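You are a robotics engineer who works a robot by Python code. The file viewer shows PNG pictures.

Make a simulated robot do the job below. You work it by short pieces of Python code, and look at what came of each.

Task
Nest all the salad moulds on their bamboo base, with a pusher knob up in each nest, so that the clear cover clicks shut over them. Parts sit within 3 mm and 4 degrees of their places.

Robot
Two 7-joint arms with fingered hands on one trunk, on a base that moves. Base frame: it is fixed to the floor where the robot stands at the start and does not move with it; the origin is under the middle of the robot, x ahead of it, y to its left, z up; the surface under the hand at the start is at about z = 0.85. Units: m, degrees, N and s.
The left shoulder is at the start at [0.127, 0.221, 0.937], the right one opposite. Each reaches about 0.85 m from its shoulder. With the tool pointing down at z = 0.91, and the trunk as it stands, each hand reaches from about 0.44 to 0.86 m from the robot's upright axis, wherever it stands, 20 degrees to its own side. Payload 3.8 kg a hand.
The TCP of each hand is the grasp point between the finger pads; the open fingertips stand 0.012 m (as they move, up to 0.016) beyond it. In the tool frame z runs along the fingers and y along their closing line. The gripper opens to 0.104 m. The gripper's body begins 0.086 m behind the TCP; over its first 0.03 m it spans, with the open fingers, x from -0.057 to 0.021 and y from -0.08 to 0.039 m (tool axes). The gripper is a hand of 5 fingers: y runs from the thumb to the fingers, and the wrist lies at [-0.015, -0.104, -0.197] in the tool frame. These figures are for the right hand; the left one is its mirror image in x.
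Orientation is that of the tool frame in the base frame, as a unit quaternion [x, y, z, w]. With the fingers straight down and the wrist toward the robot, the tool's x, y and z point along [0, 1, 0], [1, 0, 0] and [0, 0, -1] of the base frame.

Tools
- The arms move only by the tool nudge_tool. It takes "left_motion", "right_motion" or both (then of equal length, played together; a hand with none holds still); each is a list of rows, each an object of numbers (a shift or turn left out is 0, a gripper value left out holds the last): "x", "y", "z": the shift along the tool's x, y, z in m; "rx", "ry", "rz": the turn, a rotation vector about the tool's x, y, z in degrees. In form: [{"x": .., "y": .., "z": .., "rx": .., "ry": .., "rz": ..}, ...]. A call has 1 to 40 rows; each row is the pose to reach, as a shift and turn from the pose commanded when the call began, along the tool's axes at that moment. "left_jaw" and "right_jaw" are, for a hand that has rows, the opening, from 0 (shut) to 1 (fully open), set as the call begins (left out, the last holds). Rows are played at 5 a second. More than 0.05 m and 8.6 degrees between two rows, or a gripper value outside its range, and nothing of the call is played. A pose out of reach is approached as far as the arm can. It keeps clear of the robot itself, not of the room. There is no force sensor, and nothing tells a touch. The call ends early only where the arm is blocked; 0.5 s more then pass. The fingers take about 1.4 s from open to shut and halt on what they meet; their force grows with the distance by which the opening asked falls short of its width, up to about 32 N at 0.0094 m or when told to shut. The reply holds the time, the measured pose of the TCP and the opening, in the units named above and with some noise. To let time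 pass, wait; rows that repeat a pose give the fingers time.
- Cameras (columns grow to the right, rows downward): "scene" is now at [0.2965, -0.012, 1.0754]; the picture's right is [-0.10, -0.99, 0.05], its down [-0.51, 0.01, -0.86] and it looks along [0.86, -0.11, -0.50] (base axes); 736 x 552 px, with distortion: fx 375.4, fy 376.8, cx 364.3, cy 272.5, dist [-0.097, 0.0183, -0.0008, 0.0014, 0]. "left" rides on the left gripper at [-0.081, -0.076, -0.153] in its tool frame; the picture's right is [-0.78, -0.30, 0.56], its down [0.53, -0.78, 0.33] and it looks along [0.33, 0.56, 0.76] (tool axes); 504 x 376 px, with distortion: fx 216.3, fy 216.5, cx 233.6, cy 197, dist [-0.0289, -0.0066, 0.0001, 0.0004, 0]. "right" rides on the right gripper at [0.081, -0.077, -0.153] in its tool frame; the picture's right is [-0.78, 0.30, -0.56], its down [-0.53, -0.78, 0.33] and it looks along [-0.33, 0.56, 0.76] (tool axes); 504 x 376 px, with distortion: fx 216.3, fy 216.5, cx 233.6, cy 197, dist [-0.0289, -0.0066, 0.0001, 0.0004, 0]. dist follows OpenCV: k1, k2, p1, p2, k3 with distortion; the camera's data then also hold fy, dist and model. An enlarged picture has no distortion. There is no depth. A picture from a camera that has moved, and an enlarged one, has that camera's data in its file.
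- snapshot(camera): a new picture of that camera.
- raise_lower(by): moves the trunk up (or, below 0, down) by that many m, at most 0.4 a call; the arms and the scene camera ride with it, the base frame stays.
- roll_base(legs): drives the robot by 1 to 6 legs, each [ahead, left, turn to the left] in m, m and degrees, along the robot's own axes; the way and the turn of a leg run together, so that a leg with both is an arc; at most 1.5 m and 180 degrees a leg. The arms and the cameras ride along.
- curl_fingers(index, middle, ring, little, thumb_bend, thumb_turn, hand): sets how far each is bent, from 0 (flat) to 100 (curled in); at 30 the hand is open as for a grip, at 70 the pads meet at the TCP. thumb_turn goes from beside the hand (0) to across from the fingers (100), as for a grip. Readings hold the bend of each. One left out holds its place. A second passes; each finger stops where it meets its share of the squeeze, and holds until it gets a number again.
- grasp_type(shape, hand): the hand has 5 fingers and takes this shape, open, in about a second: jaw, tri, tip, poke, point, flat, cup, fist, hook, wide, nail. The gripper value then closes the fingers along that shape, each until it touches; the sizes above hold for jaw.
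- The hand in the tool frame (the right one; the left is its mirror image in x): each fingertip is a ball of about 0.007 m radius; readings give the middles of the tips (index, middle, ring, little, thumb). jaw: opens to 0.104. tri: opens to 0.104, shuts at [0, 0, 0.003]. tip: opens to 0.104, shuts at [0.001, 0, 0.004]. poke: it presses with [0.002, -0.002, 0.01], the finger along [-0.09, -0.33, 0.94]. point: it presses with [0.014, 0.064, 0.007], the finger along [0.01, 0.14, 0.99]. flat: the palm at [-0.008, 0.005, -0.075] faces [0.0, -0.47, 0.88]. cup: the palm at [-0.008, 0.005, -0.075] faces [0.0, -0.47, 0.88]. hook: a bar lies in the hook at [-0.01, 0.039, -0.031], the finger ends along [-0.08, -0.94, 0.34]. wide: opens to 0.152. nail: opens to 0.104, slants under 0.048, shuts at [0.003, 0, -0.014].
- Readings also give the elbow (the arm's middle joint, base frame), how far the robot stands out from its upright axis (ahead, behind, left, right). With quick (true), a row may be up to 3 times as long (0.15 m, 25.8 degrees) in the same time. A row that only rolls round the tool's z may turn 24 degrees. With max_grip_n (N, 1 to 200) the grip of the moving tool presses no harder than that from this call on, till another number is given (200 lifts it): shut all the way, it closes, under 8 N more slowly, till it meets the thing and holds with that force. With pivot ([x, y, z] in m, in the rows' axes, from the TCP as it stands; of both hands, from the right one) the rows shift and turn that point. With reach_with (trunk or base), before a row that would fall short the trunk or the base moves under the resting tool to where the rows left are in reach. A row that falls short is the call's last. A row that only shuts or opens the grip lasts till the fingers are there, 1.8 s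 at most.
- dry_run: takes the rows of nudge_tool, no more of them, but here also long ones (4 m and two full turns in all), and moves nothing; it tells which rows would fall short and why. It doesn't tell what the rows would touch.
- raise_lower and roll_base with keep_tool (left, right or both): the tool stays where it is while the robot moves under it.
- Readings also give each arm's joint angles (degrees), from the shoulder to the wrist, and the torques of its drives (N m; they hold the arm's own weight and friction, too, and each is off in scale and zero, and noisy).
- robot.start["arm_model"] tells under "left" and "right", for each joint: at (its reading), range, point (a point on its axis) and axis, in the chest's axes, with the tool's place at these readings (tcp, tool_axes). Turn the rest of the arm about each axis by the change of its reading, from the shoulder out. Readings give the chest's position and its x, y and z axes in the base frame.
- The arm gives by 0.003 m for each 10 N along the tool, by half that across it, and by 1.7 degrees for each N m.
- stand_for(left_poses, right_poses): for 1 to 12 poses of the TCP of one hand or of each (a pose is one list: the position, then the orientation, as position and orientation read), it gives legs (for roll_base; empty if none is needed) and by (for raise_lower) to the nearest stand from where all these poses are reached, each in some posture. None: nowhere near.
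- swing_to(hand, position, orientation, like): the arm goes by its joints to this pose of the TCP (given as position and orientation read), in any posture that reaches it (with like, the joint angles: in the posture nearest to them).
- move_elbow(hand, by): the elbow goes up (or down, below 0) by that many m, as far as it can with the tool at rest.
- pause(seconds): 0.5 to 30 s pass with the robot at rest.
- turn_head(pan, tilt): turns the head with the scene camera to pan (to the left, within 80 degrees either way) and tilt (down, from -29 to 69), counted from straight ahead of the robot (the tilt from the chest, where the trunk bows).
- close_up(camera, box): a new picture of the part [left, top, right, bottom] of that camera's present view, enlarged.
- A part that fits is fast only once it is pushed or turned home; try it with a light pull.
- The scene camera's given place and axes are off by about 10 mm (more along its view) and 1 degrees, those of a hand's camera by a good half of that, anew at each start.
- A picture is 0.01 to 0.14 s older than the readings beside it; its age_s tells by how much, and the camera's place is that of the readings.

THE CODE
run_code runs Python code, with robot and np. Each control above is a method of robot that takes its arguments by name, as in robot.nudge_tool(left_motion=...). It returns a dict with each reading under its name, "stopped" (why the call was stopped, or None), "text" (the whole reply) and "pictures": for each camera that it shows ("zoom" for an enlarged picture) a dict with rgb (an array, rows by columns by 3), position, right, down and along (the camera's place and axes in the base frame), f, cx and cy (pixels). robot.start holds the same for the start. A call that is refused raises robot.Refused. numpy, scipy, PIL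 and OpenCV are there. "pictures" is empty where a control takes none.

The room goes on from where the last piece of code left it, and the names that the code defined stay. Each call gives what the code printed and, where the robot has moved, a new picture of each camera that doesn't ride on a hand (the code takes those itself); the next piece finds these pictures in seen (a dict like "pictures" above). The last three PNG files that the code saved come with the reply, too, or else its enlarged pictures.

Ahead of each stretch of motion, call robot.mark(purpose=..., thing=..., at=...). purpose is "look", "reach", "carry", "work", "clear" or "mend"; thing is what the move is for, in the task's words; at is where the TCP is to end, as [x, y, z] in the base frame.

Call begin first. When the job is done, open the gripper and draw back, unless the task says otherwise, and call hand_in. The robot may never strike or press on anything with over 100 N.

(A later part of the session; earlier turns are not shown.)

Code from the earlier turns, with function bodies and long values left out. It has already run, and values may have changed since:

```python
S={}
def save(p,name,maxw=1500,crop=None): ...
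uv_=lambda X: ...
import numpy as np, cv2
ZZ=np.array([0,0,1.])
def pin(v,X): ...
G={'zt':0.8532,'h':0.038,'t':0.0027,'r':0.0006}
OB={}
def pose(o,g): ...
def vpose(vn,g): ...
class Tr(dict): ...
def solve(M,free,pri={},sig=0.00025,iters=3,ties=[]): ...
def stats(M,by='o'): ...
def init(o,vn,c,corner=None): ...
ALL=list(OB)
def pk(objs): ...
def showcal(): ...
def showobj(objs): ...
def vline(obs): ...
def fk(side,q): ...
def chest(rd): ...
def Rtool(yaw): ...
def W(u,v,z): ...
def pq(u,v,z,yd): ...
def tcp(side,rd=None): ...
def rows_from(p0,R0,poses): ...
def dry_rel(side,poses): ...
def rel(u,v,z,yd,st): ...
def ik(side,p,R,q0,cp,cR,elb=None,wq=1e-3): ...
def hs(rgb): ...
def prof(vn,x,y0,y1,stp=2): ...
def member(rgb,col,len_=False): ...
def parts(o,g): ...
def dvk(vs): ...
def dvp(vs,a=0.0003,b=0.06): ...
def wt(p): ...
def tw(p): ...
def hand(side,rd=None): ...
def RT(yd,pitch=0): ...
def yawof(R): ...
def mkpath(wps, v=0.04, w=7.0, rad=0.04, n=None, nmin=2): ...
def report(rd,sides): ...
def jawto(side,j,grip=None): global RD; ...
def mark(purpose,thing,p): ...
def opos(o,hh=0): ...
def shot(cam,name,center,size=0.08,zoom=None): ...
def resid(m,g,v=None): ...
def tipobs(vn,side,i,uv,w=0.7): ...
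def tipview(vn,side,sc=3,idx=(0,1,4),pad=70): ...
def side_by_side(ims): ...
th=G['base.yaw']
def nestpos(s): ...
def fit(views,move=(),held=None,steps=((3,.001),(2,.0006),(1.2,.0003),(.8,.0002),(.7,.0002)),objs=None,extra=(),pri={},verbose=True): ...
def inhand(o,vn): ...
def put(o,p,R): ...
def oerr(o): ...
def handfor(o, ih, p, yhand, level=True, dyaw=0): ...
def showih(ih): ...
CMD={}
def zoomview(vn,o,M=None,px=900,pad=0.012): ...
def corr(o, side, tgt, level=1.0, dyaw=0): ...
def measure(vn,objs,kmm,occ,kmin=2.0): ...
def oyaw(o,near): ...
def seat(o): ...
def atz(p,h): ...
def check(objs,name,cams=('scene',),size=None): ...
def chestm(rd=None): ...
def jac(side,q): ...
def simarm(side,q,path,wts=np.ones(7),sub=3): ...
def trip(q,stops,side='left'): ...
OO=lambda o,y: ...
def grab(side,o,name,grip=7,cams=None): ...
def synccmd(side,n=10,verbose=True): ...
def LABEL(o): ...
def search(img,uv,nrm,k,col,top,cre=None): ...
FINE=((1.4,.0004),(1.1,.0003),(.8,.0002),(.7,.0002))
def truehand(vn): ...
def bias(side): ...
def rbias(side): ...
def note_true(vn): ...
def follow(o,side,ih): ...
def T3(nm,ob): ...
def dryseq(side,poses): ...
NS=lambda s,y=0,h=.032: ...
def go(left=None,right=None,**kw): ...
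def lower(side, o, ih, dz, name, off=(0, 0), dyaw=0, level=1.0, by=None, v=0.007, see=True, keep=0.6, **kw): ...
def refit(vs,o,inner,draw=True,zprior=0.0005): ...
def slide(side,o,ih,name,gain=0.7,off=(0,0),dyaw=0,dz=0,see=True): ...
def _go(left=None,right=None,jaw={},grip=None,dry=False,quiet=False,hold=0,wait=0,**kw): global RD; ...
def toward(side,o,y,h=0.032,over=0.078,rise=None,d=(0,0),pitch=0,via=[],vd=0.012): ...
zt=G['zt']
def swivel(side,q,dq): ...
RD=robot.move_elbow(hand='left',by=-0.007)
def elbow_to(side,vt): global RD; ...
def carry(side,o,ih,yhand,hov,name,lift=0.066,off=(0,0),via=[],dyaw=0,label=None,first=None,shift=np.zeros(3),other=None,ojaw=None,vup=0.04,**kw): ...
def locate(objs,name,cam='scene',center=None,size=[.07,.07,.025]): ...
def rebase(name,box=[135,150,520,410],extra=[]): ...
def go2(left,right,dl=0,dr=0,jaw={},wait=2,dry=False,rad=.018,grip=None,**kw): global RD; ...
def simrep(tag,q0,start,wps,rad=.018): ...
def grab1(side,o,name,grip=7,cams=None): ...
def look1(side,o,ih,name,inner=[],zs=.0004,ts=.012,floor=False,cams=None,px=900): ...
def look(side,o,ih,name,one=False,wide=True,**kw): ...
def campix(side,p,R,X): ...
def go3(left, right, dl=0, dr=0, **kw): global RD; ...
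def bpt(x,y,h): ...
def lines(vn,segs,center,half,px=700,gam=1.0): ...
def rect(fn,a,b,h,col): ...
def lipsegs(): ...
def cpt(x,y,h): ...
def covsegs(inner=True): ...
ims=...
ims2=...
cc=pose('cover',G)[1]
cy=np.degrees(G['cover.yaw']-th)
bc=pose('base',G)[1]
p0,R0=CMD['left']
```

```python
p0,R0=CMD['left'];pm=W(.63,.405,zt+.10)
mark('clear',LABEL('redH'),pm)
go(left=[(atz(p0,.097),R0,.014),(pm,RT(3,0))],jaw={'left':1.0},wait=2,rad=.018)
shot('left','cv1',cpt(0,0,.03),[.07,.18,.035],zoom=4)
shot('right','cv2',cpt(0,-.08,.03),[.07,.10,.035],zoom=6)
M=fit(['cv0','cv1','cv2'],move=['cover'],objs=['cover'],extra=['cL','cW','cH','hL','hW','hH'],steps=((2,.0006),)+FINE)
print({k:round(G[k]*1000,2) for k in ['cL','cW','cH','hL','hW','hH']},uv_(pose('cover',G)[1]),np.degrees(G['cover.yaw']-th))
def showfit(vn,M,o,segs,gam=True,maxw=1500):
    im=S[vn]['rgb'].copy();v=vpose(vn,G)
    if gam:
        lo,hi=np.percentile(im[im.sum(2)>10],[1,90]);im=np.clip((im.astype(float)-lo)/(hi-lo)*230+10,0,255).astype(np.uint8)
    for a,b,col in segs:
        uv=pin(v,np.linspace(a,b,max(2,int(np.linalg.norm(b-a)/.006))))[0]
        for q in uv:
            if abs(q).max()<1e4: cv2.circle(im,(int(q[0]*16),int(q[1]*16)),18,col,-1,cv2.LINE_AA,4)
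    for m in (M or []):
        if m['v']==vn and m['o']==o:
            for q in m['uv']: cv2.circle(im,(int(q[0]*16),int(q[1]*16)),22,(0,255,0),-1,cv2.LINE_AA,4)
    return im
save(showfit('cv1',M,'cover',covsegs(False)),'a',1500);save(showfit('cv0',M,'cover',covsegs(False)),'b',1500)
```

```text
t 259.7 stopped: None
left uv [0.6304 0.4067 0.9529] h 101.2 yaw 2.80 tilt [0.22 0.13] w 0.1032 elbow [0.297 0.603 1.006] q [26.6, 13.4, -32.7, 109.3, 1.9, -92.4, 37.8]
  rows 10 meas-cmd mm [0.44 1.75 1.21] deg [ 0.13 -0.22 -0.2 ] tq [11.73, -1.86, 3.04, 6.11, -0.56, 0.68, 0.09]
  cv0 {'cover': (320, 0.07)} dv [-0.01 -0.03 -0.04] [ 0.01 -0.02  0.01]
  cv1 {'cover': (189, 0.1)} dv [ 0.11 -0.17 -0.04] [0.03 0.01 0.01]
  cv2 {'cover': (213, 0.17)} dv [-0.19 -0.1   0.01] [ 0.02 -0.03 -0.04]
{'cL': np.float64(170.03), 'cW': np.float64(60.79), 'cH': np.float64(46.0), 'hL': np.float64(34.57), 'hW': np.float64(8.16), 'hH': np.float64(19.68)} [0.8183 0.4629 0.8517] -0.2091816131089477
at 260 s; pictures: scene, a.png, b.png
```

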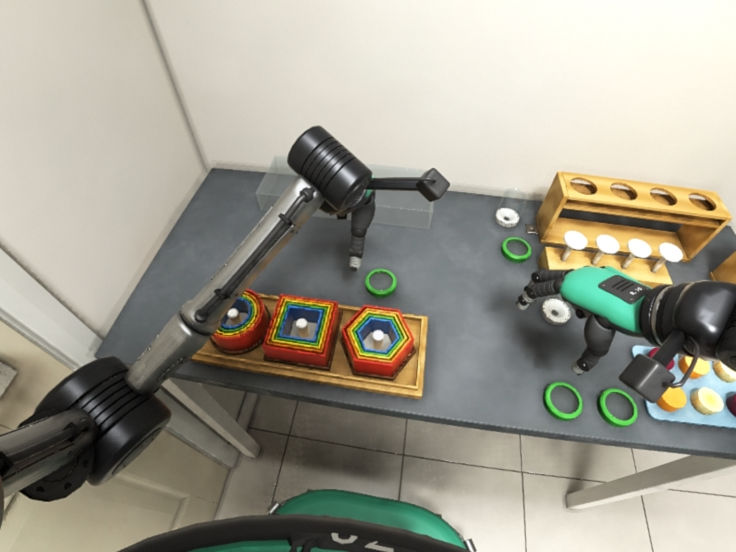

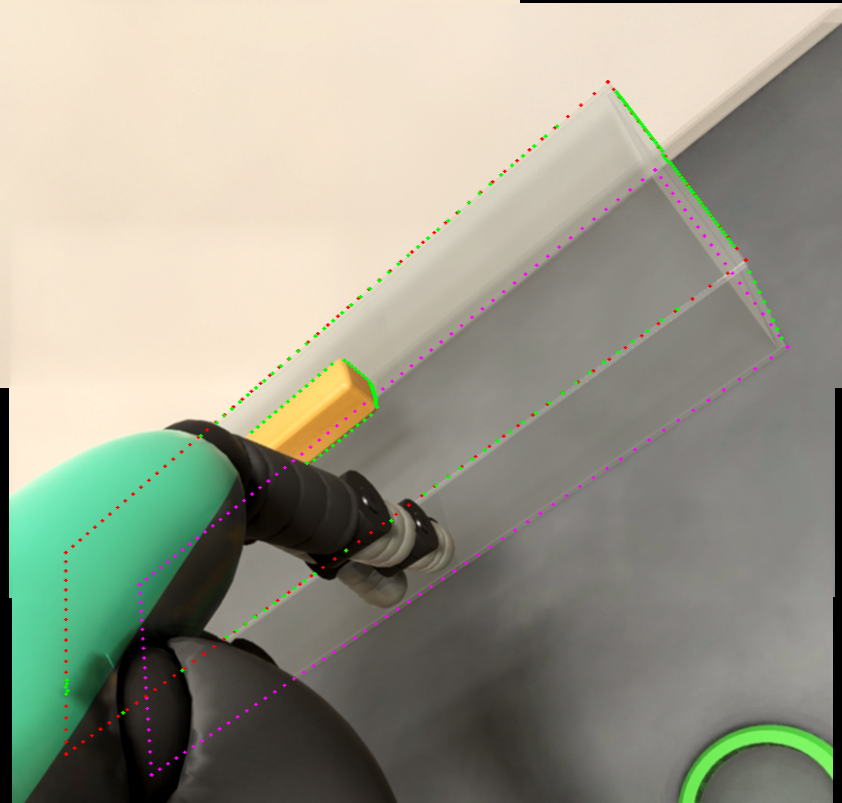

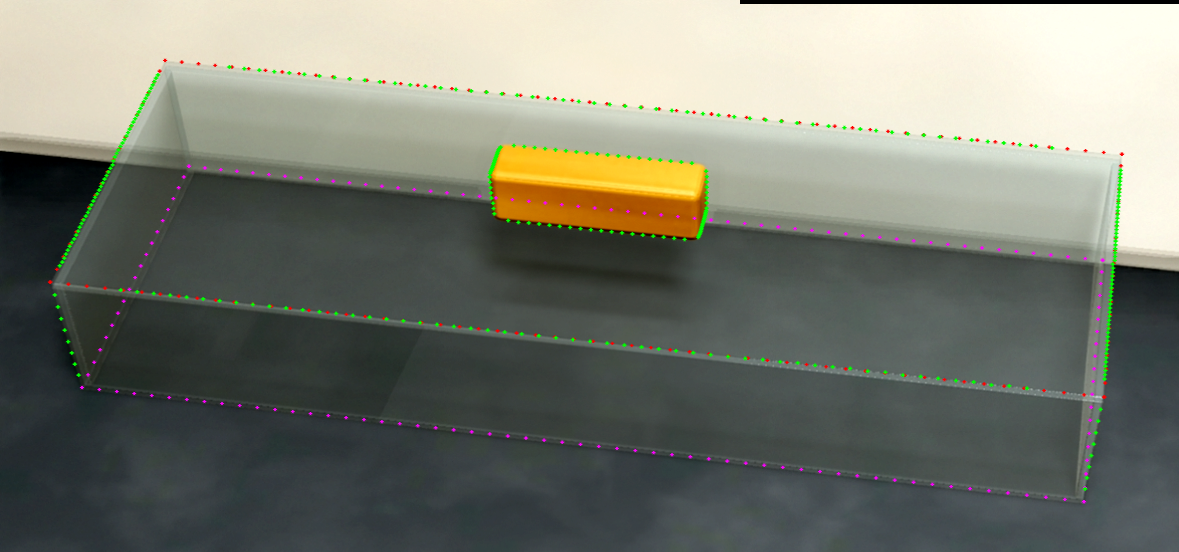

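```python
cc=pose('cover',G)[1];cy=np.degrees(G['cover.yaw']-th)
pg=cc+ZZ*.0600-bias('left')+W(-.0005,0,0);Rg=rbias('left').T@RT(cy,0);print(bias('left'))
mark('reach','clear cover',pg)
go(left=[(atz(pg,.097),Rg,.03),(pg,Rg,.009)],jaw={'left':.33},wait=0,rad=.012)
shot('left','cv3',cpt(0,0,.03),[.07,.18,.035],zoom=3)
shot('scene','cv4',cpt(0,0,.03),[.07,.18,.035],zoom=6)
shot('right','cv5',cpt(0,-.06,.03),[.07,.12,.045],zoom=6)
M=fit(['cv3','cv4','cv5'],move=['cover'],objs=['cover'],steps=((2,.0006),)+FINE)
print(uv_(pose('cover',G)[1]),np.degrees(G['cover.yaw']-th));showih(inhand('cover','cv3'));print(RD['left_fingertips'])
save(showfit('cv3',M,'cover',covsegs(False)),'a',1300);save(showfit('cv5',M,'cover',covsegs(False)),'b',1100)
rebase('rb9')
```

```text
[-0.0002 -0.0002 -0.002 ]
t 262.8 stopped: None
left uv [0.8176 0.4632 0.9135] h 61.8 yaw 0.01 tilt [ 0.25 -0.03] w 0.033 elbow [0.403 0.585 1.097] q [54.1, 9.6, -34.1, 54.1, 17.4, -62.4, 24.3]
  rows 13 meas-cmd mm [-0.2  -0.   -0.18] deg [ 0.04 -0.22  0.16] tq [17.58, -0.6, 3.37, 6.66, -0.31, 0.75, 0.04]
  cv3 {'cover': (214, 0.18)} dv [-0.01 -0.25 -0.32] [ 0.   -0.02  0.01]
  cv4 {'cover': (273, 0.1)} dv [-0.01  0.05 -0.06] [-0.01 -0.02  0.01]
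  cv5 {'cover': (218, 0.28)} dv [-0.19 -0.15  0.2 ] [-0.01 -0.03 -0.04]
[0.8178 0.4626 0.8517] -0.16136072555127187
  in hand mm [ 0.18  0.32 61.05] tilt [0.02 0.28]
[[-0.0074, 0.0248, 0.0041], [0.0071, 0.0234, 0.004], [0.0254, -0.0068, -0.0552], [0.0364, -0.008, -0.0621], [0.0005, -0.0248, 0.0023]]
base moved [-0.029 -0.001  0.   ] 0.022630041924144948 dv [-0.07  0.15  0.44] [ 0.01   0.007 -0.002]
{'redS': (87, 0.04), 'blueR': (81, 0.08), 'orangeR': (67, 0.03), 'yellowR': (72, 0.02), 'yellowS': (72, 0.02), 'yellowH': (73, 0.03), 'greenR': (76, 0.05), 'greenS': (67, 0.05), 'redH': (97, 0.05), 'greenH': (73, 0.04), 'blueS': (76, 0.06), 'orangeS': (72, 0.03), 'orangeH': (61, 0.06), 'redR': (91, 0.13), 'blueH': (83, 0.05), 'pushS': (56, 0.11), 'pushH': (56, 0.11), 'pushR': (53, 0.12), 'base': (391, 0.04)}
redS: du -0.91 dv -0.11 dz 0.00 yaw -0.25 tilt 0.00 0.00
blueR: du 0.92 dv 0.00 dz 0.00 yaw 0.00 tilt 0.00 0.00
orangeR: du -0.78 dv -0.09 dz 0.00 yaw 0.00 tilt 0.00 0.00
yellowR: du -0.94 dv 0.41 dz 0.00 yaw 0.00 tilt 0.00 0.00
yellowS: du 0.63 dv -0.01 dz 0.00 yaw 0.08 tilt 0.00 0.00
yellowH: du 0.30 dv 0.54 dz 0.00 yaw 0.05 tilt 0.00 0.00
greenR: du -0.25 dv -0.23 dz 0.00 yaw 0.00 tilt 0.00 0.00
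greenS: du 0.20 dv -0.44 dz 0.00 yaw 0.01 tilt 0.00 0.00
redH: du 0.29 dv 1.23 dz 0.00 yaw -0.02 tilt 0.00 0.00
greenH: du -1.16 dv 0.64 dz 0.00 yaw 0.05 tilt 0.00 0.00
blueS: du 0.26 dv 0.28 dz 0.00 yaw 0.13 tilt 0.00 0.00
orangeS: du 0.10 dv 0.44 dz 0.00 yaw -0.01 tilt 0.00 0.00
orangeH: du -0.06 dv -0.34 dz 0.00 yaw 0.09 tilt 0.00 0.00
redR: du 0.64 dv -0.01 dz 0.00 yaw 0.00 tilt 0.00 0.00
blueH: du -1.10 dv 0.36 dz 0.00 yaw -0.74 tilt 0.00 0.00
at 263 s; pictures: scene, a.png, b.png
```

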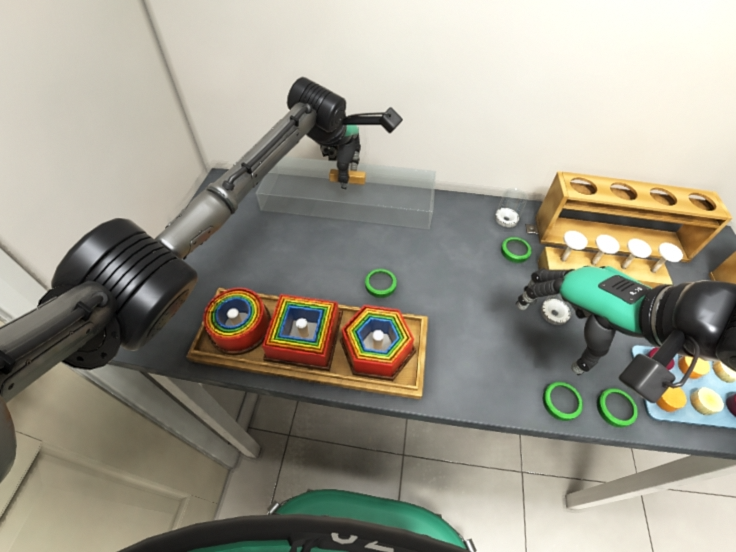

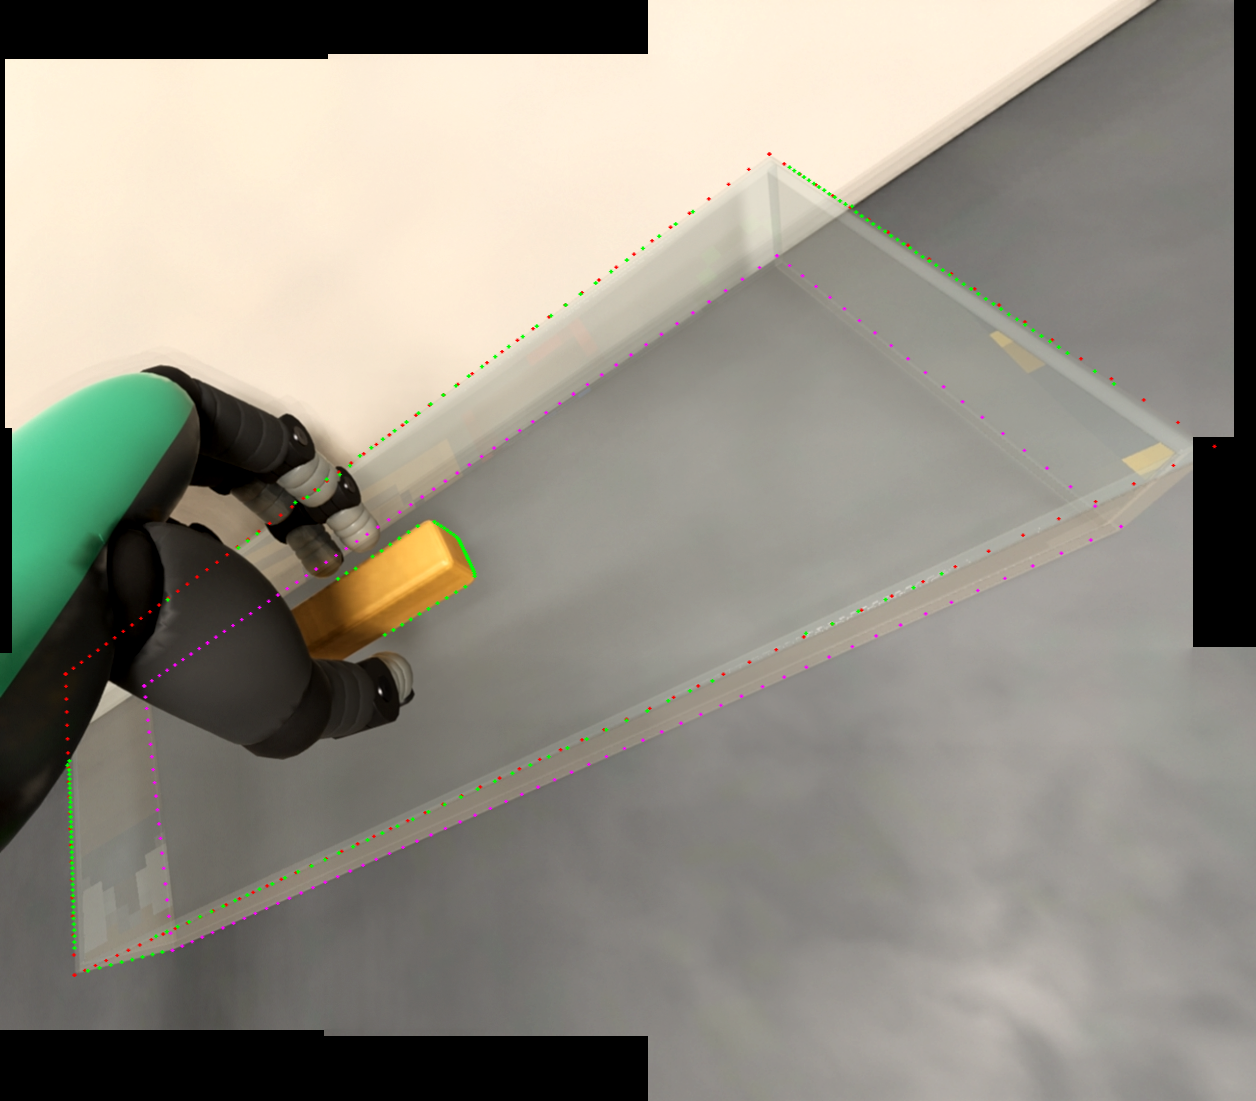

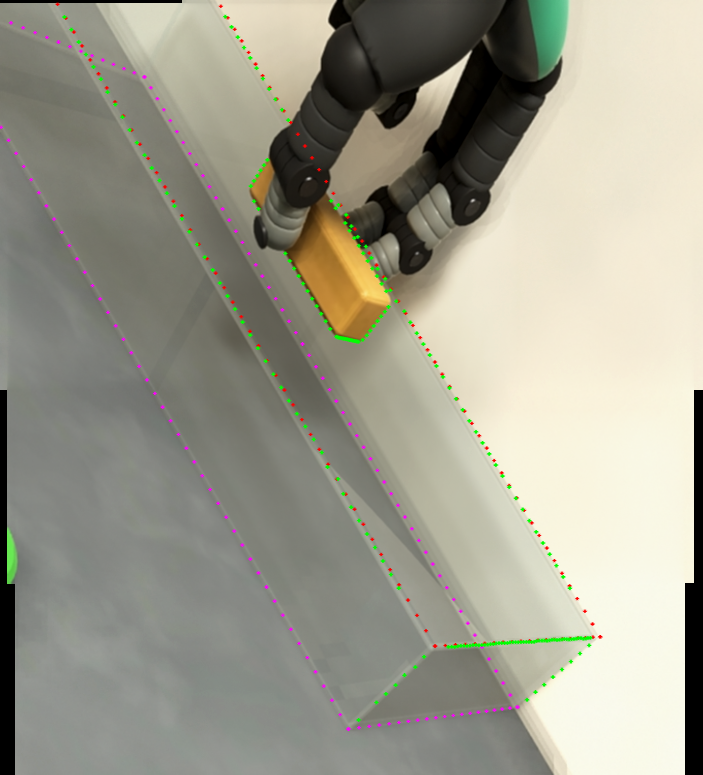

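```python
jawto('left',0,grip=20);OB['cover']='held'
shot('left','cg_l',cpt(0,0,.03),[.07,.18,.035],zoom=3.5)
shot('scene','cg_s',cpt(0,0,.03),[.07,.18,.035],zoom=6)
shot('right','cg_r',cpt(0,-.06,.03),[.07,.12,.045],zoom=6)
M=fit(['cg_l','cg_s','cg_r'],held='cover',objs=['cover'],extra=['cL','cW','cH'],steps=((2,.0006),)+FINE,pri={'cover.z':(0,.0002),'cover.rx':(0,.001),'cover.ry':(0,.002)})
print({k:round(G[k]*1000,2) for k in ['cL','cW','cH','hL','hW','hH']},uv_(pose('cover',G)[1]),np.degrees(G['cover.yaw']-th));ih=inhand('cover','cg_l');showih(ih);note_true('cg_l')
ims=[lines('cg_l',covsegs(),cpt(-.058,.165,.02),.03,520,gam=2),lines('cg_l',covsegs(),cpt(-.058,-.165,.02),.03,520,gam=2),lines('cg_l',covsegs(),cpt(.058,-.165,.02),.03,520,gam=2)]
ims2=[lines('cg_s',covsegs(),cpt(-.06,.165,.02),.03,520,gam=2),lines('cg_s',covsegs(),cpt(-.06,-.165,.02),.03,520,gam=2),lines('cg_r',[],cpt(0,0,.06),.04,520)]
save(np.vstack([np.hstack(ims),np.hstack(ims2)]),'b',1600)
```

```text
t 265.0 stopped: None
left uv [0.8176 0.4633 0.9133] h 61.6 yaw 0.01 tilt [ 0.25 -0.03] w 0.0129 elbow [0.403 0.585 1.097] q [54.1, 9.6, -34.1, 54.2, 17.3, -62.4, 24.4]
  tips [[-0.009, 0.0141, 0.0041], [0.0082, 0.0146, 0.0035], [0.0003, -0.014, 0.0027]] [65.0, 65.0, 100.0, 100.0, 65.0, 100.0]
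  cg_l {'cover': (211, 0.1)} dv [ 0.01 -0.17 -0.17] [ 0.01 -0.02  0.  ]
  cg_s {'cover': (274, 0.13)} dv [-0.    0.04  0.01] [-0.01 -0.01  0.01]
  cg_r {'cover': (234, 0.21)} dv [-0.17 -0.08  0.11] [-0.01 -0.04 -0.02]
  sd {'x': 0.84, 'y': 0.64, 'z': 0.2, 'rx': 0.05, 'ry': 0.1, 'yaw': 0.14}
{'cL': np.float64(170.14), 'cW': np.float64(60.79), 'cH': np.float64(45.45), 'hL': np.float64(34.57), 'hW': np.float64(8.16), 'hH': np.float64(19.68)} [0.8177 0.4628 0.8517] -0.14030004597980394
  in hand mm [ 0.26  0.08 60.74] tilt [0.04 0.3 ]
  true-cmd [-0.52 -0.74 -1.25] [ 0.1  -0.26  0.07] bias [-0.26 -0.36 -1.99]
at 265 s; pictures: scene, b.png
```

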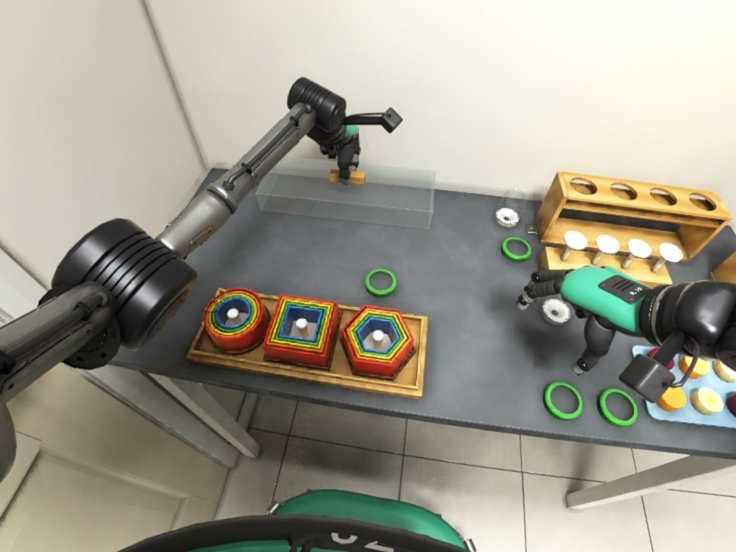

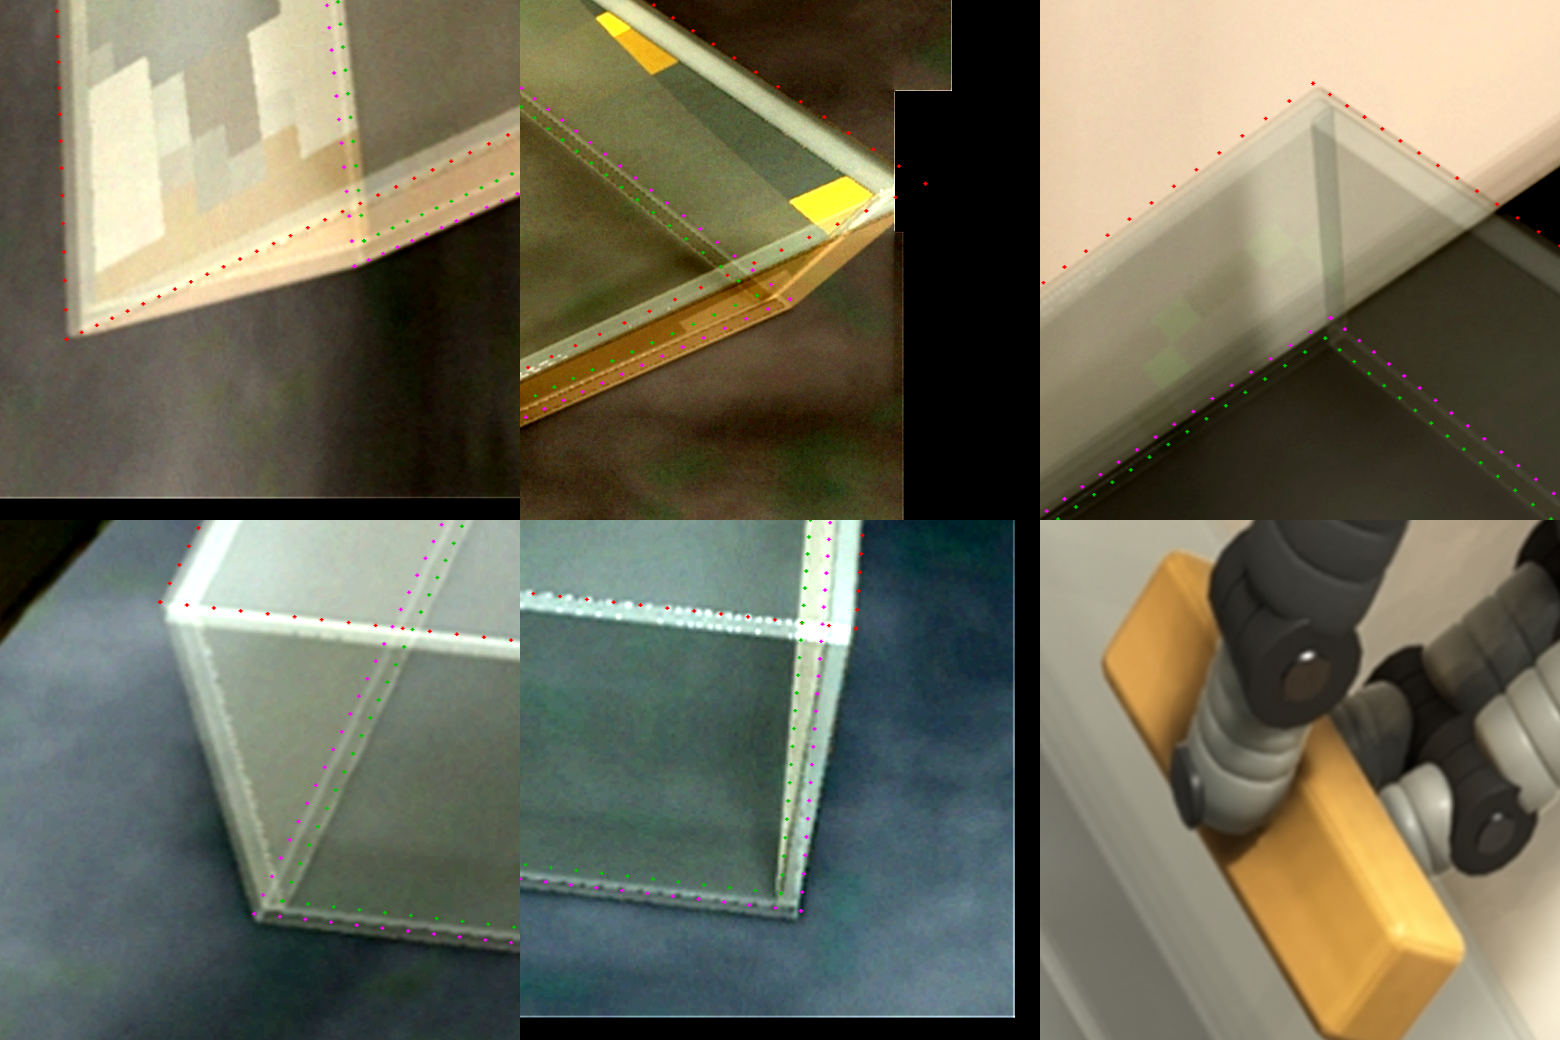

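```python
from scipy.ndimage import map_coordinates,gaussian_filter1d
def strip(vn,fn,axis,pos,span,h,half=.006,step=.0001,ds=.0005):
    # axis 'x': edge at x=pos running along y over span; offsets along x
    off=np.arange(-half,half+1e-9,step);s=np.arange(span[0],span[1],ds);O,Sx=np.meshgrid(off,s)
    X,Y=(pos+O,Sx) if axis=='x' else (Sx,pos+O)
    o=fn(0,0,h);ex=fn(1,0,h)-o;ey=fn(0,1,h)-o;P=o+X[...,None]*ex+Y[...,None]*ey
    uv=pin(vpose(vn,G),P.reshape(-1,3))[0];im=S[vn]['rgb'].astype(float)
    out=np.stack([map_coordinates(im[...,c],[uv[:,1],uv[:,0]],order=1,cval=np.nan) for c in range(3)],-1).reshape(O.shape+(3,))
    out[np.nan_to_num(out).sum(2)<8]=np.nan
    return off,out
def profplot(items,w=500,hh=170,cols=3):
    tiles=[]
    for title,pos,off,st in items:
        pr=np.nanmedian(st,0);g=pr.mean(1);t=np.full((hh+60,w,3),255,np.uint8)
        sm=np.nan_to_num(st);n=len(sm)//6;sm=np.array([np.nanmedian(st[i*n:(i+1)*n],0) for i in range(6)]);lo,hi=np.nanpercentile(sm,[0,100]);sm=np.nan_to_num((sm-lo)/(hi-lo+1e-6)*255).astype(np.uint8)
        t[hh:]=cv2.resize(sm,(w,60),interpolation=cv2.INTER_NEAREST)
        xs=(np.arange(len(off))+.5)/len(off)*w
        for mm in np.arange(np.ceil((pos+off[0])*1000),(pos+off[-1])*1000):
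            x=int(np.interp(mm/1000-pos,off,xs));cv2.line(t,(x,14),(x,hh),(200,200,200),1);cv2.putText(t,f'{abs(mm):.0f}',(x-10,hh-3),0,.35,(0,0,0),1)
        if np.isfinite(g).all():
            ys=hh-18-(g-g.min())/(g.max()-g.min()+1e-6)*(hh-40);cv2.polylines(t,[np.c_[xs,ys].astype(np.int32)],False,(200,0,0),1,cv2.LINE_AA);title+=f' [{g.min():.0f},{g.max():.0f}]'
        cv2.putText(t,title,(4,12),0,.45,(0,0,200),1);t[:,-1]=0;tiles.append(t)
    while len(tiles)%cols: tiles.append(np.zeros_like(tiles[0]))
    return np.vstack([np.hstack(tiles[i:i+cols]) for i in range(0,len(tiles),cols)])
it=[]
for vn,ax,pos,sp in [('cg_l','x',-.06,(-.15,-.05)),('cg_l','x',-.06,(-.05,.05)),('cg_l','x',-.06,(.05,.15)),('cg_s','x',-.06,(-.15,-.05)),('cg_s','x',-.06,(-.05,.05)),('cg_s','x',-.06,(.05,.15)),
   ('cg_l','y',-.169,(-.04,.045)),('cg_s','y',-.169,(-.05,.03)),('cg_r','y',-.169,(-.05,.03)),('cg_l','y',.169,(-.045,.02)),('cg_s','y',.169,(-.05,.03)),('cg_l','x',.06,(-.15,-.05))]:
    off,st=strip(vn,cpt,ax,pos,sp,0);it.append((f'{vn} {ax}={pos} {sp}',pos,off,st))
save(profplot(it),'a',1600)
```

```text
at 265 s; pictures: a.png
```

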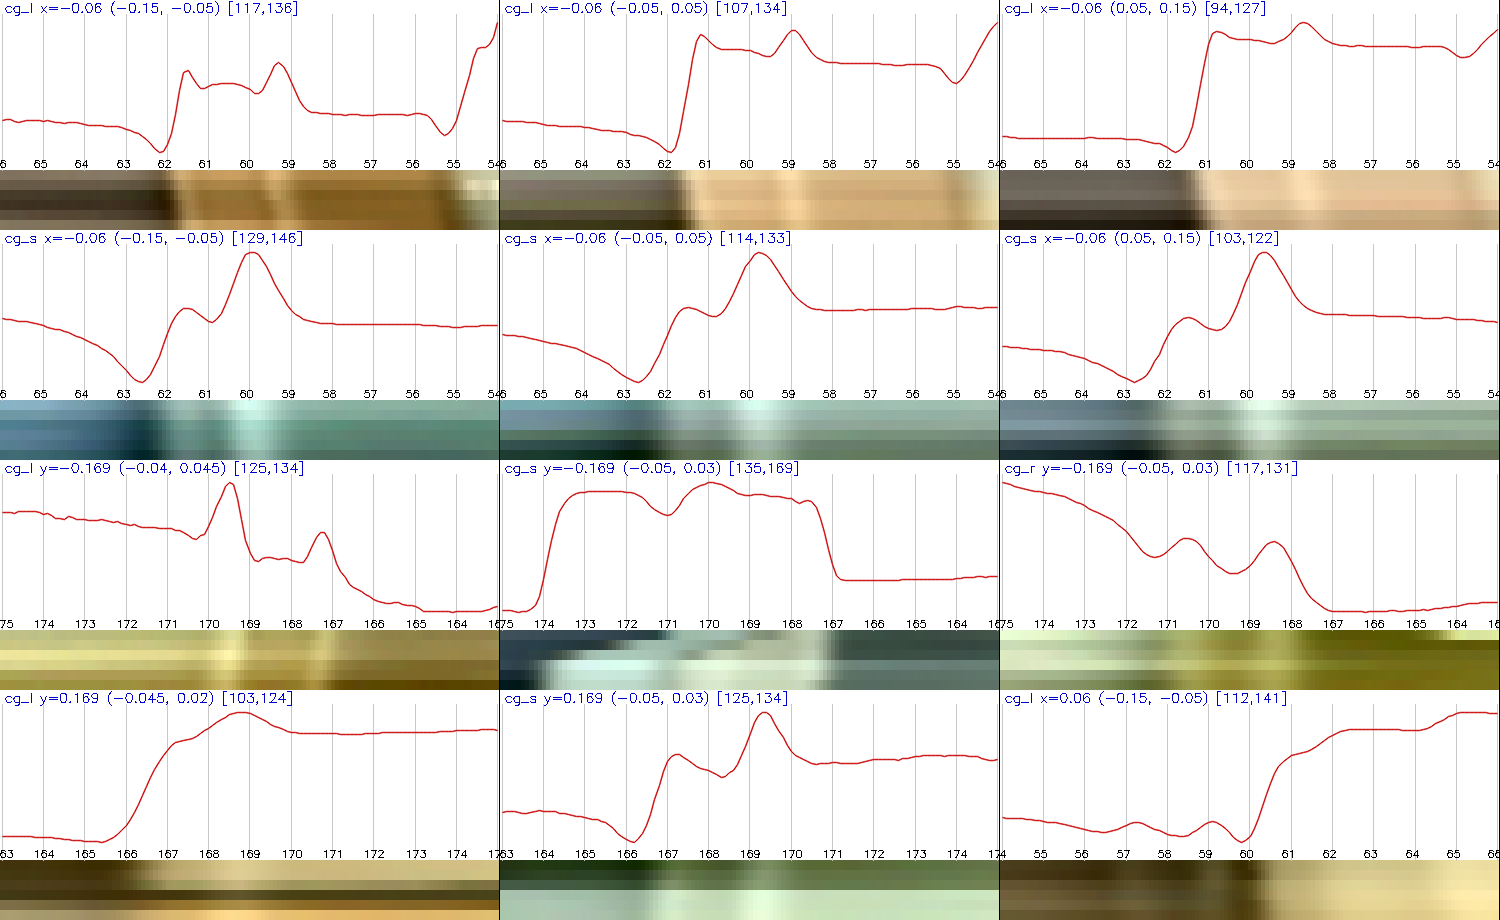

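```python
from scipy.optimize import least_squares
def ob(vn,ax,posmm,span,h,edge):
    # edge: (kind, level) kind 'o' outer, 'i' inner, 'c' wall centre; level 0 foot, 1 top
    s=np.mean(span);P=cpt(posmm/1000,s,h) if ax=='x' else cpt(s,posmm/1000,h)
    return dict(v=vn,ax=ax,sg=np.sign(posmm),s=s,uv=pin(vpose(vn,G),np.array([P]))[0][0],edge=edge)
def cres(obs):
    r=[]
    for o in obs:
        a=(G['cW'] if o['ax']=='x' else G['cL'])-{'o':0,'c':.5,'i':1}[o['edge'][0]]*G['ct'];h=G['cH']*o['edge'][1]
        f=(lambda s,d:cpt(o['sg']*(a+d),s,h)) if o['ax']=='x' else (lambda s,d:cpt(s,o['sg']*(a+d),h))
        uv=pin(vpose(o['v'],G),np.array([f(o['s']-.01,0),f(o['s']+.01,0),f(o['s'],0),f(o['s'],.001)]))[0];t=uv[1]-uv[0];t/=np.linalg.norm(t);n=np.array([-t[1],t[0]])
        r.append((o['uv']-uv[2])@n/((uv[3]-uv[2])@n))
    return np.array(r)
def csolve(obs,keys,pri={},w=None):
    x0=np.array([G[k] for k in keys],float);w=np.array([o.get('w',1.) for o in obs])
    def f(x):
        for k,v in zip(keys,x0+x*1e-3): G[k]=v
        return np.r_[cres(obs)*w/.2,[(G[k]-m)/s for k,(m,s) in pri.items()]]
    r=least_squares(f,np.zeros(len(keys)),diff_step=None,x_scale=1.0);f(r.x);sd=np.sqrt(np.diag(np.linalg.pinv(r.jac.T@r.jac)))
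    print('res',cres(obs).round(2).tolist());print({k:(round(float(d),2),round(float(s),2)) for k,d,s in zip(keys,r.x,sd)})
O0=[ob('cg_l','x',-60.35,(-.15,-.05),0,('c',0)),ob('cg_l','x',-60.02,(-.05,.05),0,('c',0)),ob('cg_l','x',-59.7,(.05,.15),0,('c',0)),ob('cg_l','x',58.22,(-.15,-.05),0,('c',0)),
    ob('cg_l','y',-168.35,(-.04,.045),0,('c',0)),ob('cg_l','y',167.95,(-.045,.02),0,('c',0))]
G['ct']=.0026
for k in ('z','rx','ry'): G['cover.'+k]=0.
csolve(O0,['cover.x','cover.y','cover.yaw','cW','cL']);print(G['cW'],G['cL'],uv_(pose('cover',G)[1]),np.degrees(G['cover.yaw']-th))
it=[]
for vn,ax,pos,sp in [('cg_l','x',-.06,(-.13,-.05)),('cg_l','x',-.06,(-.05,.05)),('cg_l','x',-.06,(.05,.14)),('cg_l','x',.06,(-.15,-.09)),('cg_l','x',.06,(-.09,-.02)),('cg_l','y',-.169,(-.04,.025)),('cg_l','y',.169,(-.055,-.005)),
   ('cg_s','y',-.169,(-.055,-.02)),('cg_s','y',.169,(-.055,-.02)),('cg_s','x',-.06,(-.15,-.05)),('cg_s','x',-.06,(.05,.15)),('cg_s','x',.06,(-.16,-.07))]:
    off,st=strip(vn,cpt,ax,pos,sp,G['cH']);it.append((f'TOP {vn} {ax}={pos} {sp}',pos,off,st))
save(profplot(it),'a',1600)
```

```text
res [0.0, -0.0, 0.0, -0.0, -0.0, 0.0]
{'cover.x': (-0.77, 0.14), 'cover.y': (0.06, 0.14), 'cover.yaw': (-3.23, 1.42), 'cW': (-0.2, 0.14), 'cL': (-0.72, 0.14)}
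0.06058659325186127 0.1694136305736139 [0.817  0.4626 0.8517] -0.32510508253501924
at 265 s; pictures: a.png
```

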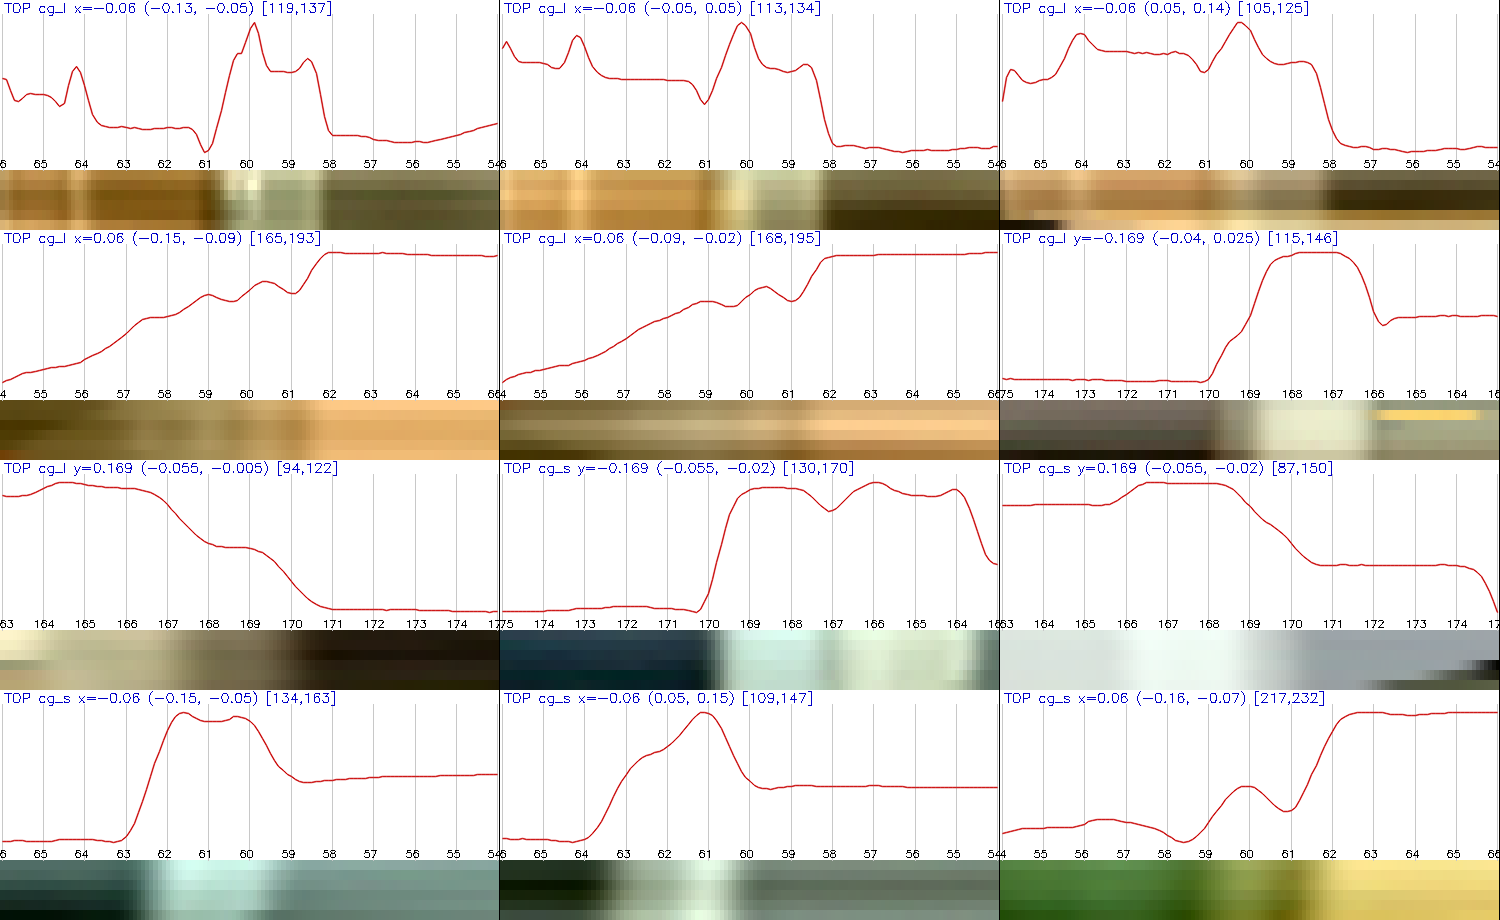

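```python
G['cH']=.0461;G['hH']=.0196
ih=inhand('cover','cg_l');showih(ih);IH0=(ih[0].copy(),ih[1].copy());G0={k:G[k] for k in G if k.startswith('cover.')}
# handle-only residual as a reference
M=[m for v in ['cg_l','cg_s','cg_r'] for m in measure(v,['cover'],.8,ALL) if m['ip']==1];print(stats(M))
bc=pose('base',G)[1];tgt=bc+ZZ*G['bH']
pf,Rf=handfor('cover',ih,tgt,RT(0));pf=pf-bias('left');Rf=rbias('left').T@Rf;p0,R0=CMD['left']
wps=[(p0+ZZ*.012+W(-.002,0,0),R0,.006),(p0+ZZ*.069+W(-.03,0,0),R0,.022),(pf+ZZ*(.070-G['bH']),Rf,.036),(pf+ZZ*.0135,Rf,.009)]
simrep('carry',RD['left_joint angles'],CMD['left'],wps,rad=[.006,.03,.010])
tq0=RD['left_joint torques']
mark('carry','clear cover',pf)
go(left=wps,rad=[.006,.03,.010])
print(RD['left_fingertips'])
def covshots(n):
    shot('left',n+'l',cpt(0,0,.02),[.075,.185,.04],zoom=3.5);shot('scene',n+'s',cpt(0,0,.02),[.075,.185,.04],zoom=6);shot('right',n+'r',cpt(0,-.11,.02),[.075,.075,.04],zoom=6)
    return [n+'l',n+'s',n+'r']
follow('cover','left',ih);vs=covshots('h1')
save(S['h1l']['rgb'],'a',1400);save(S['h1s']['rgb'],'b',1400);save(S['h1r']['rgb'],'c',900)
```

```text
in hand mm [ 0.03 -0.65 60.74] tilt [0.03 0.3 ]
{'cover': (192, 0.13)}
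carry rows 20 [  6.7  37.8 -32.7 140.4   7.4 -92.8  49.2] [0.202 0.721 1.019] max [0.202 0.721 1.019] maxJ4 142.9 J6 -100.3
Traceback (most recent call last):
  File "code145", line 11, in <module>
    go(left=wps,rad=[.006,.03,.010])
    ~~^^^^^^^^^^^^^^^^^^^^^^^^^^^^^^
  File "code43", line 8, in go
    if near.any() and E[near,1].max()>max(.685,e0+.004): raise RuntimeError(f'left elbow would go to {E[near,1].max():.3f}')
                                                         ^^^^^^^^^^^^^^^^^^^^^^^^^^^^^^^^^^^^^^^^^^^^^^^^^^^^^^^^^^^^^^^^^^^
RuntimeError: left elbow would go to 0.721
at 265 s; pictures: none, as the robot has not moved
```

```python
q0=RD['left_joint angles'];cp,cR=chestm();print(uv_(cR@fk('left',q0)[2][3]+cp),uv_(np.array(RD['left_elbow'])))
for i,(qq,e) in enumerate(swivel('left',q0,1.)):
    if i%5==4:
        print(i,np.round(e,4),np.round(qq,0),end=' -> ');simrep('',qq,CMD['left'],wps+[(pf,Rf)],rad=[.006,.03,.010,.001])
```

```text
[0.4005 0.5836 1.0959] [0.4035 0.5853 1.0973]
4 [0.3987 0.5774 1.0921] [ 53.   8. -31.  54.  15. -63.  23.] ->  rows 22 [  2.1  34.2 -30.4 139.2   3.8 -90.7  45.4] [0.183 0.707 1.007] max [0.183 0.707 1.007] maxJ4 142.9 J6 -101.0
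9 [0.3969 0.5709 1.0888] [ 52.   6. -27.  54.  12. -63.  21.] ->  rows 22 [ -0.6  30.  -27.8 139.2   1.5 -90.9  41. ] [0.171 0.689 0.996] max [0.171 0.689 0.996] maxJ4 142.9 J6 -101.6
14 [0.3952 0.5642 1.0859] [ 51.   5. -24.  54.  10. -64.  19.] ->  rows 22 [ -3.   25.7 -25.5 139.2  -0.9 -90.9  36.7] [0.16  0.671 0.987] max [0.16  0.671 0.987] maxJ4 142.9 J6 -102.0
19 [0.3935 0.5572 1.0834] [ 51.   3. -20.  54.   7. -64.  17.] ->  rows 22 [ -5.2  21.4 -23.6 139.2  -3.2 -90.8  32.4] [0.148 0.651 0.98 ] max [0.148 0.651 0.98 ] maxJ4 142.9 J6 -102.1
24 [0.392  0.55   1.0814] [ 50.   1. -17.  54.   4. -64.  15.] ->  rows 22 [ -7.1  17.1 -21.8 139.2  -5.5 -90.4  28.1] [0.138 0.631 0.974] max [0.138 0.631 0.974] maxJ4 142.9 J6 -102.0
29 [0.3905 0.5427 1.0799] [ 50.  -0. -14.  54.   2. -64.  14.] ->  rows 22 [ -8.8  12.7 -20.3 139.2  -7.7 -90.   23.9] [0.129 0.61  0.97 ] max [0.129 0.61  0.97 ] maxJ4 142.9 J6 -101.7
34 [0.3892 0.5352 1.0788] [ 49.  -2. -10.  54.  -1. -64.  12.] ->  rows 22 [-10.4   8.4 -18.9 139.2  -9.9 -89.3  19.7] [0.12  0.589 0.968] max [0.12  0.589 0.968] maxJ4 142.9 J6 -101.1
39 [0.388  0.5277 1.0782] [ 49.  -4.  -7.  54.  -4. -64.  10.] ->  rows 22 [-11.9   4.  -17.6 139.2 -12.  -88.5  15.5] [0.112 0.567 0.967] max [0.112 0.567 0.967] maxJ4 142.9 J6 -100.4
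44 [0.3869 0.5201 1.0781] [ 49.  -6.  -4.  54.  -6. -64.   8.] ->  rows 22 [-13.2  -0.4 -16.5 139.2 -14.  -87.6  11.4] [0.105 0.546 0.968] max [0.105 0.546 0.968] maxJ4 142.9 J6 -99.5
49 [0.3859 0.5126 1.0786] [ 49.  -8.  -0.  54.  -9. -64.   6.] ->  rows 22 [-14.5  -4.9 -15.4 139.2 -16.  -86.5   7.3] [0.099 0.524 0.971] max [0.099 0.524 0.971] maxJ4 142.9 J6 -98.3
54 [0.3851 0.505  1.0795] [ 49.  -9.   3.  54. -12. -63.   5.] ->  rows 22 [-15.7  -9.4 -14.5 139.2 -18.  -85.2   3.2] [0.094 0.501 0.976] max [0.386 0.506 1.081] maxJ4 142.9 J6 -97.0
59 [0.3844 0.4976 1.0809] [ 49. -11.   6.  54. -14. -63.   3.] ->  rows 22 [-16.9 -14.1 -13.6 139.2 -19.8 -83.8  -0.9] [0.089 0.479 0.982] max [0.386 0.498 1.082] maxJ4 142.9 J6 -95.4
at 265 s; pictures: none, as the robot has not moved
```

```python
RD=robot.move_elbow(hand='left',by=-0.0155);report(RD,['left'])
simrep('carry',RD['left_joint angles'],CMD['left'],wps+[(pf,Rf)],rad=[.006,.03,.010,.001])
print(uv_(hand('left')[0]-CMD['left'][0])*1000)
```

```text
t 265.9 stopped: None
left uv [0.8175 0.4633 0.9135] h 61.8 yaw 0.01 tilt [ 0.1  -0.06] w 0.0128 elbow [0.395 0.56  1.083] q [50.7, 3.2, -20.4, 54.3, 7.0, -63.8, 17.2]
carry rows 22 [ -5.3  21.5 -23.5 139.2  -3.2 -90.7  32.4] [0.148 0.651 0.98 ] max [0.148 0.651 0.98 ] maxJ4 142.9 J6 -102.0
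[-0.3354  0.0499 -0.179 ]
at 266 s; pictures: scene
```

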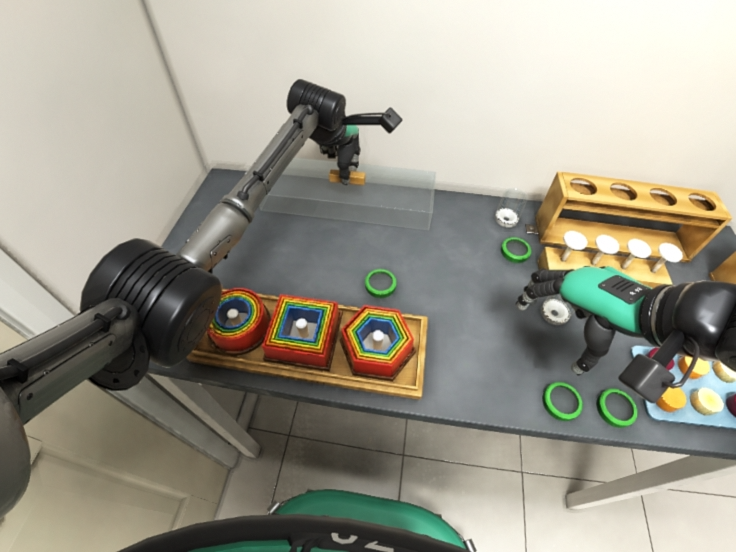

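```python
tq0=RD['left_joint torques']
mark('carry','clear cover',pf)
go(left=wps,rad=[.006,.03,.010])
print(RD['left_fingertips'])
def covshots(n):
    shot('left',n+'l',cpt(0,0,.02),[.075,.185,.04],zoom=3.5);shot('scene',n+'s',cpt(0,0,.02),[.075,.185,.04],zoom=6);shot('right',n+'r',cpt(0,-.11,.02),[.075,.075,.04],zoom=6)
    return [n+'l',n+'s',n+'r']
follow('cover','left',ih);vs=covshots('h1')
save(S['h1l']['rgb'],'a',1400);save(S['h1s']['rgb'],'b',1400);save(S['h1r']['rgb'],'c',900)
```

```text
t 270.2 stopped: None
left uv [0.4891 0.461  0.9458] h 94.1 yaw 0.01 tilt [ 0.1  -0.06] w 0.0122 elbow [0.193 0.71  1.012] q [4.4, 34.7, -30.5, 140.5, 5.7, -93.3, 45.6]
  rows 20 meas-cmd mm [-0.92  0.28  1.49] deg [ 0.02  0.18 -0.27] tq [6.81, 2.82, 3.9, 6.45, -0.76, 0.93, 0.12]
[[-0.009, 0.0141, 0.0041], [0.0082, 0.0146, 0.0035], [0.0258, -0.004, -0.0658], [0.0373, -0.0051, -0.0715], [-0.0008, -0.0137, 0.0032]]
at 270 s; pictures: scene, a.png, b.png, c.png
```

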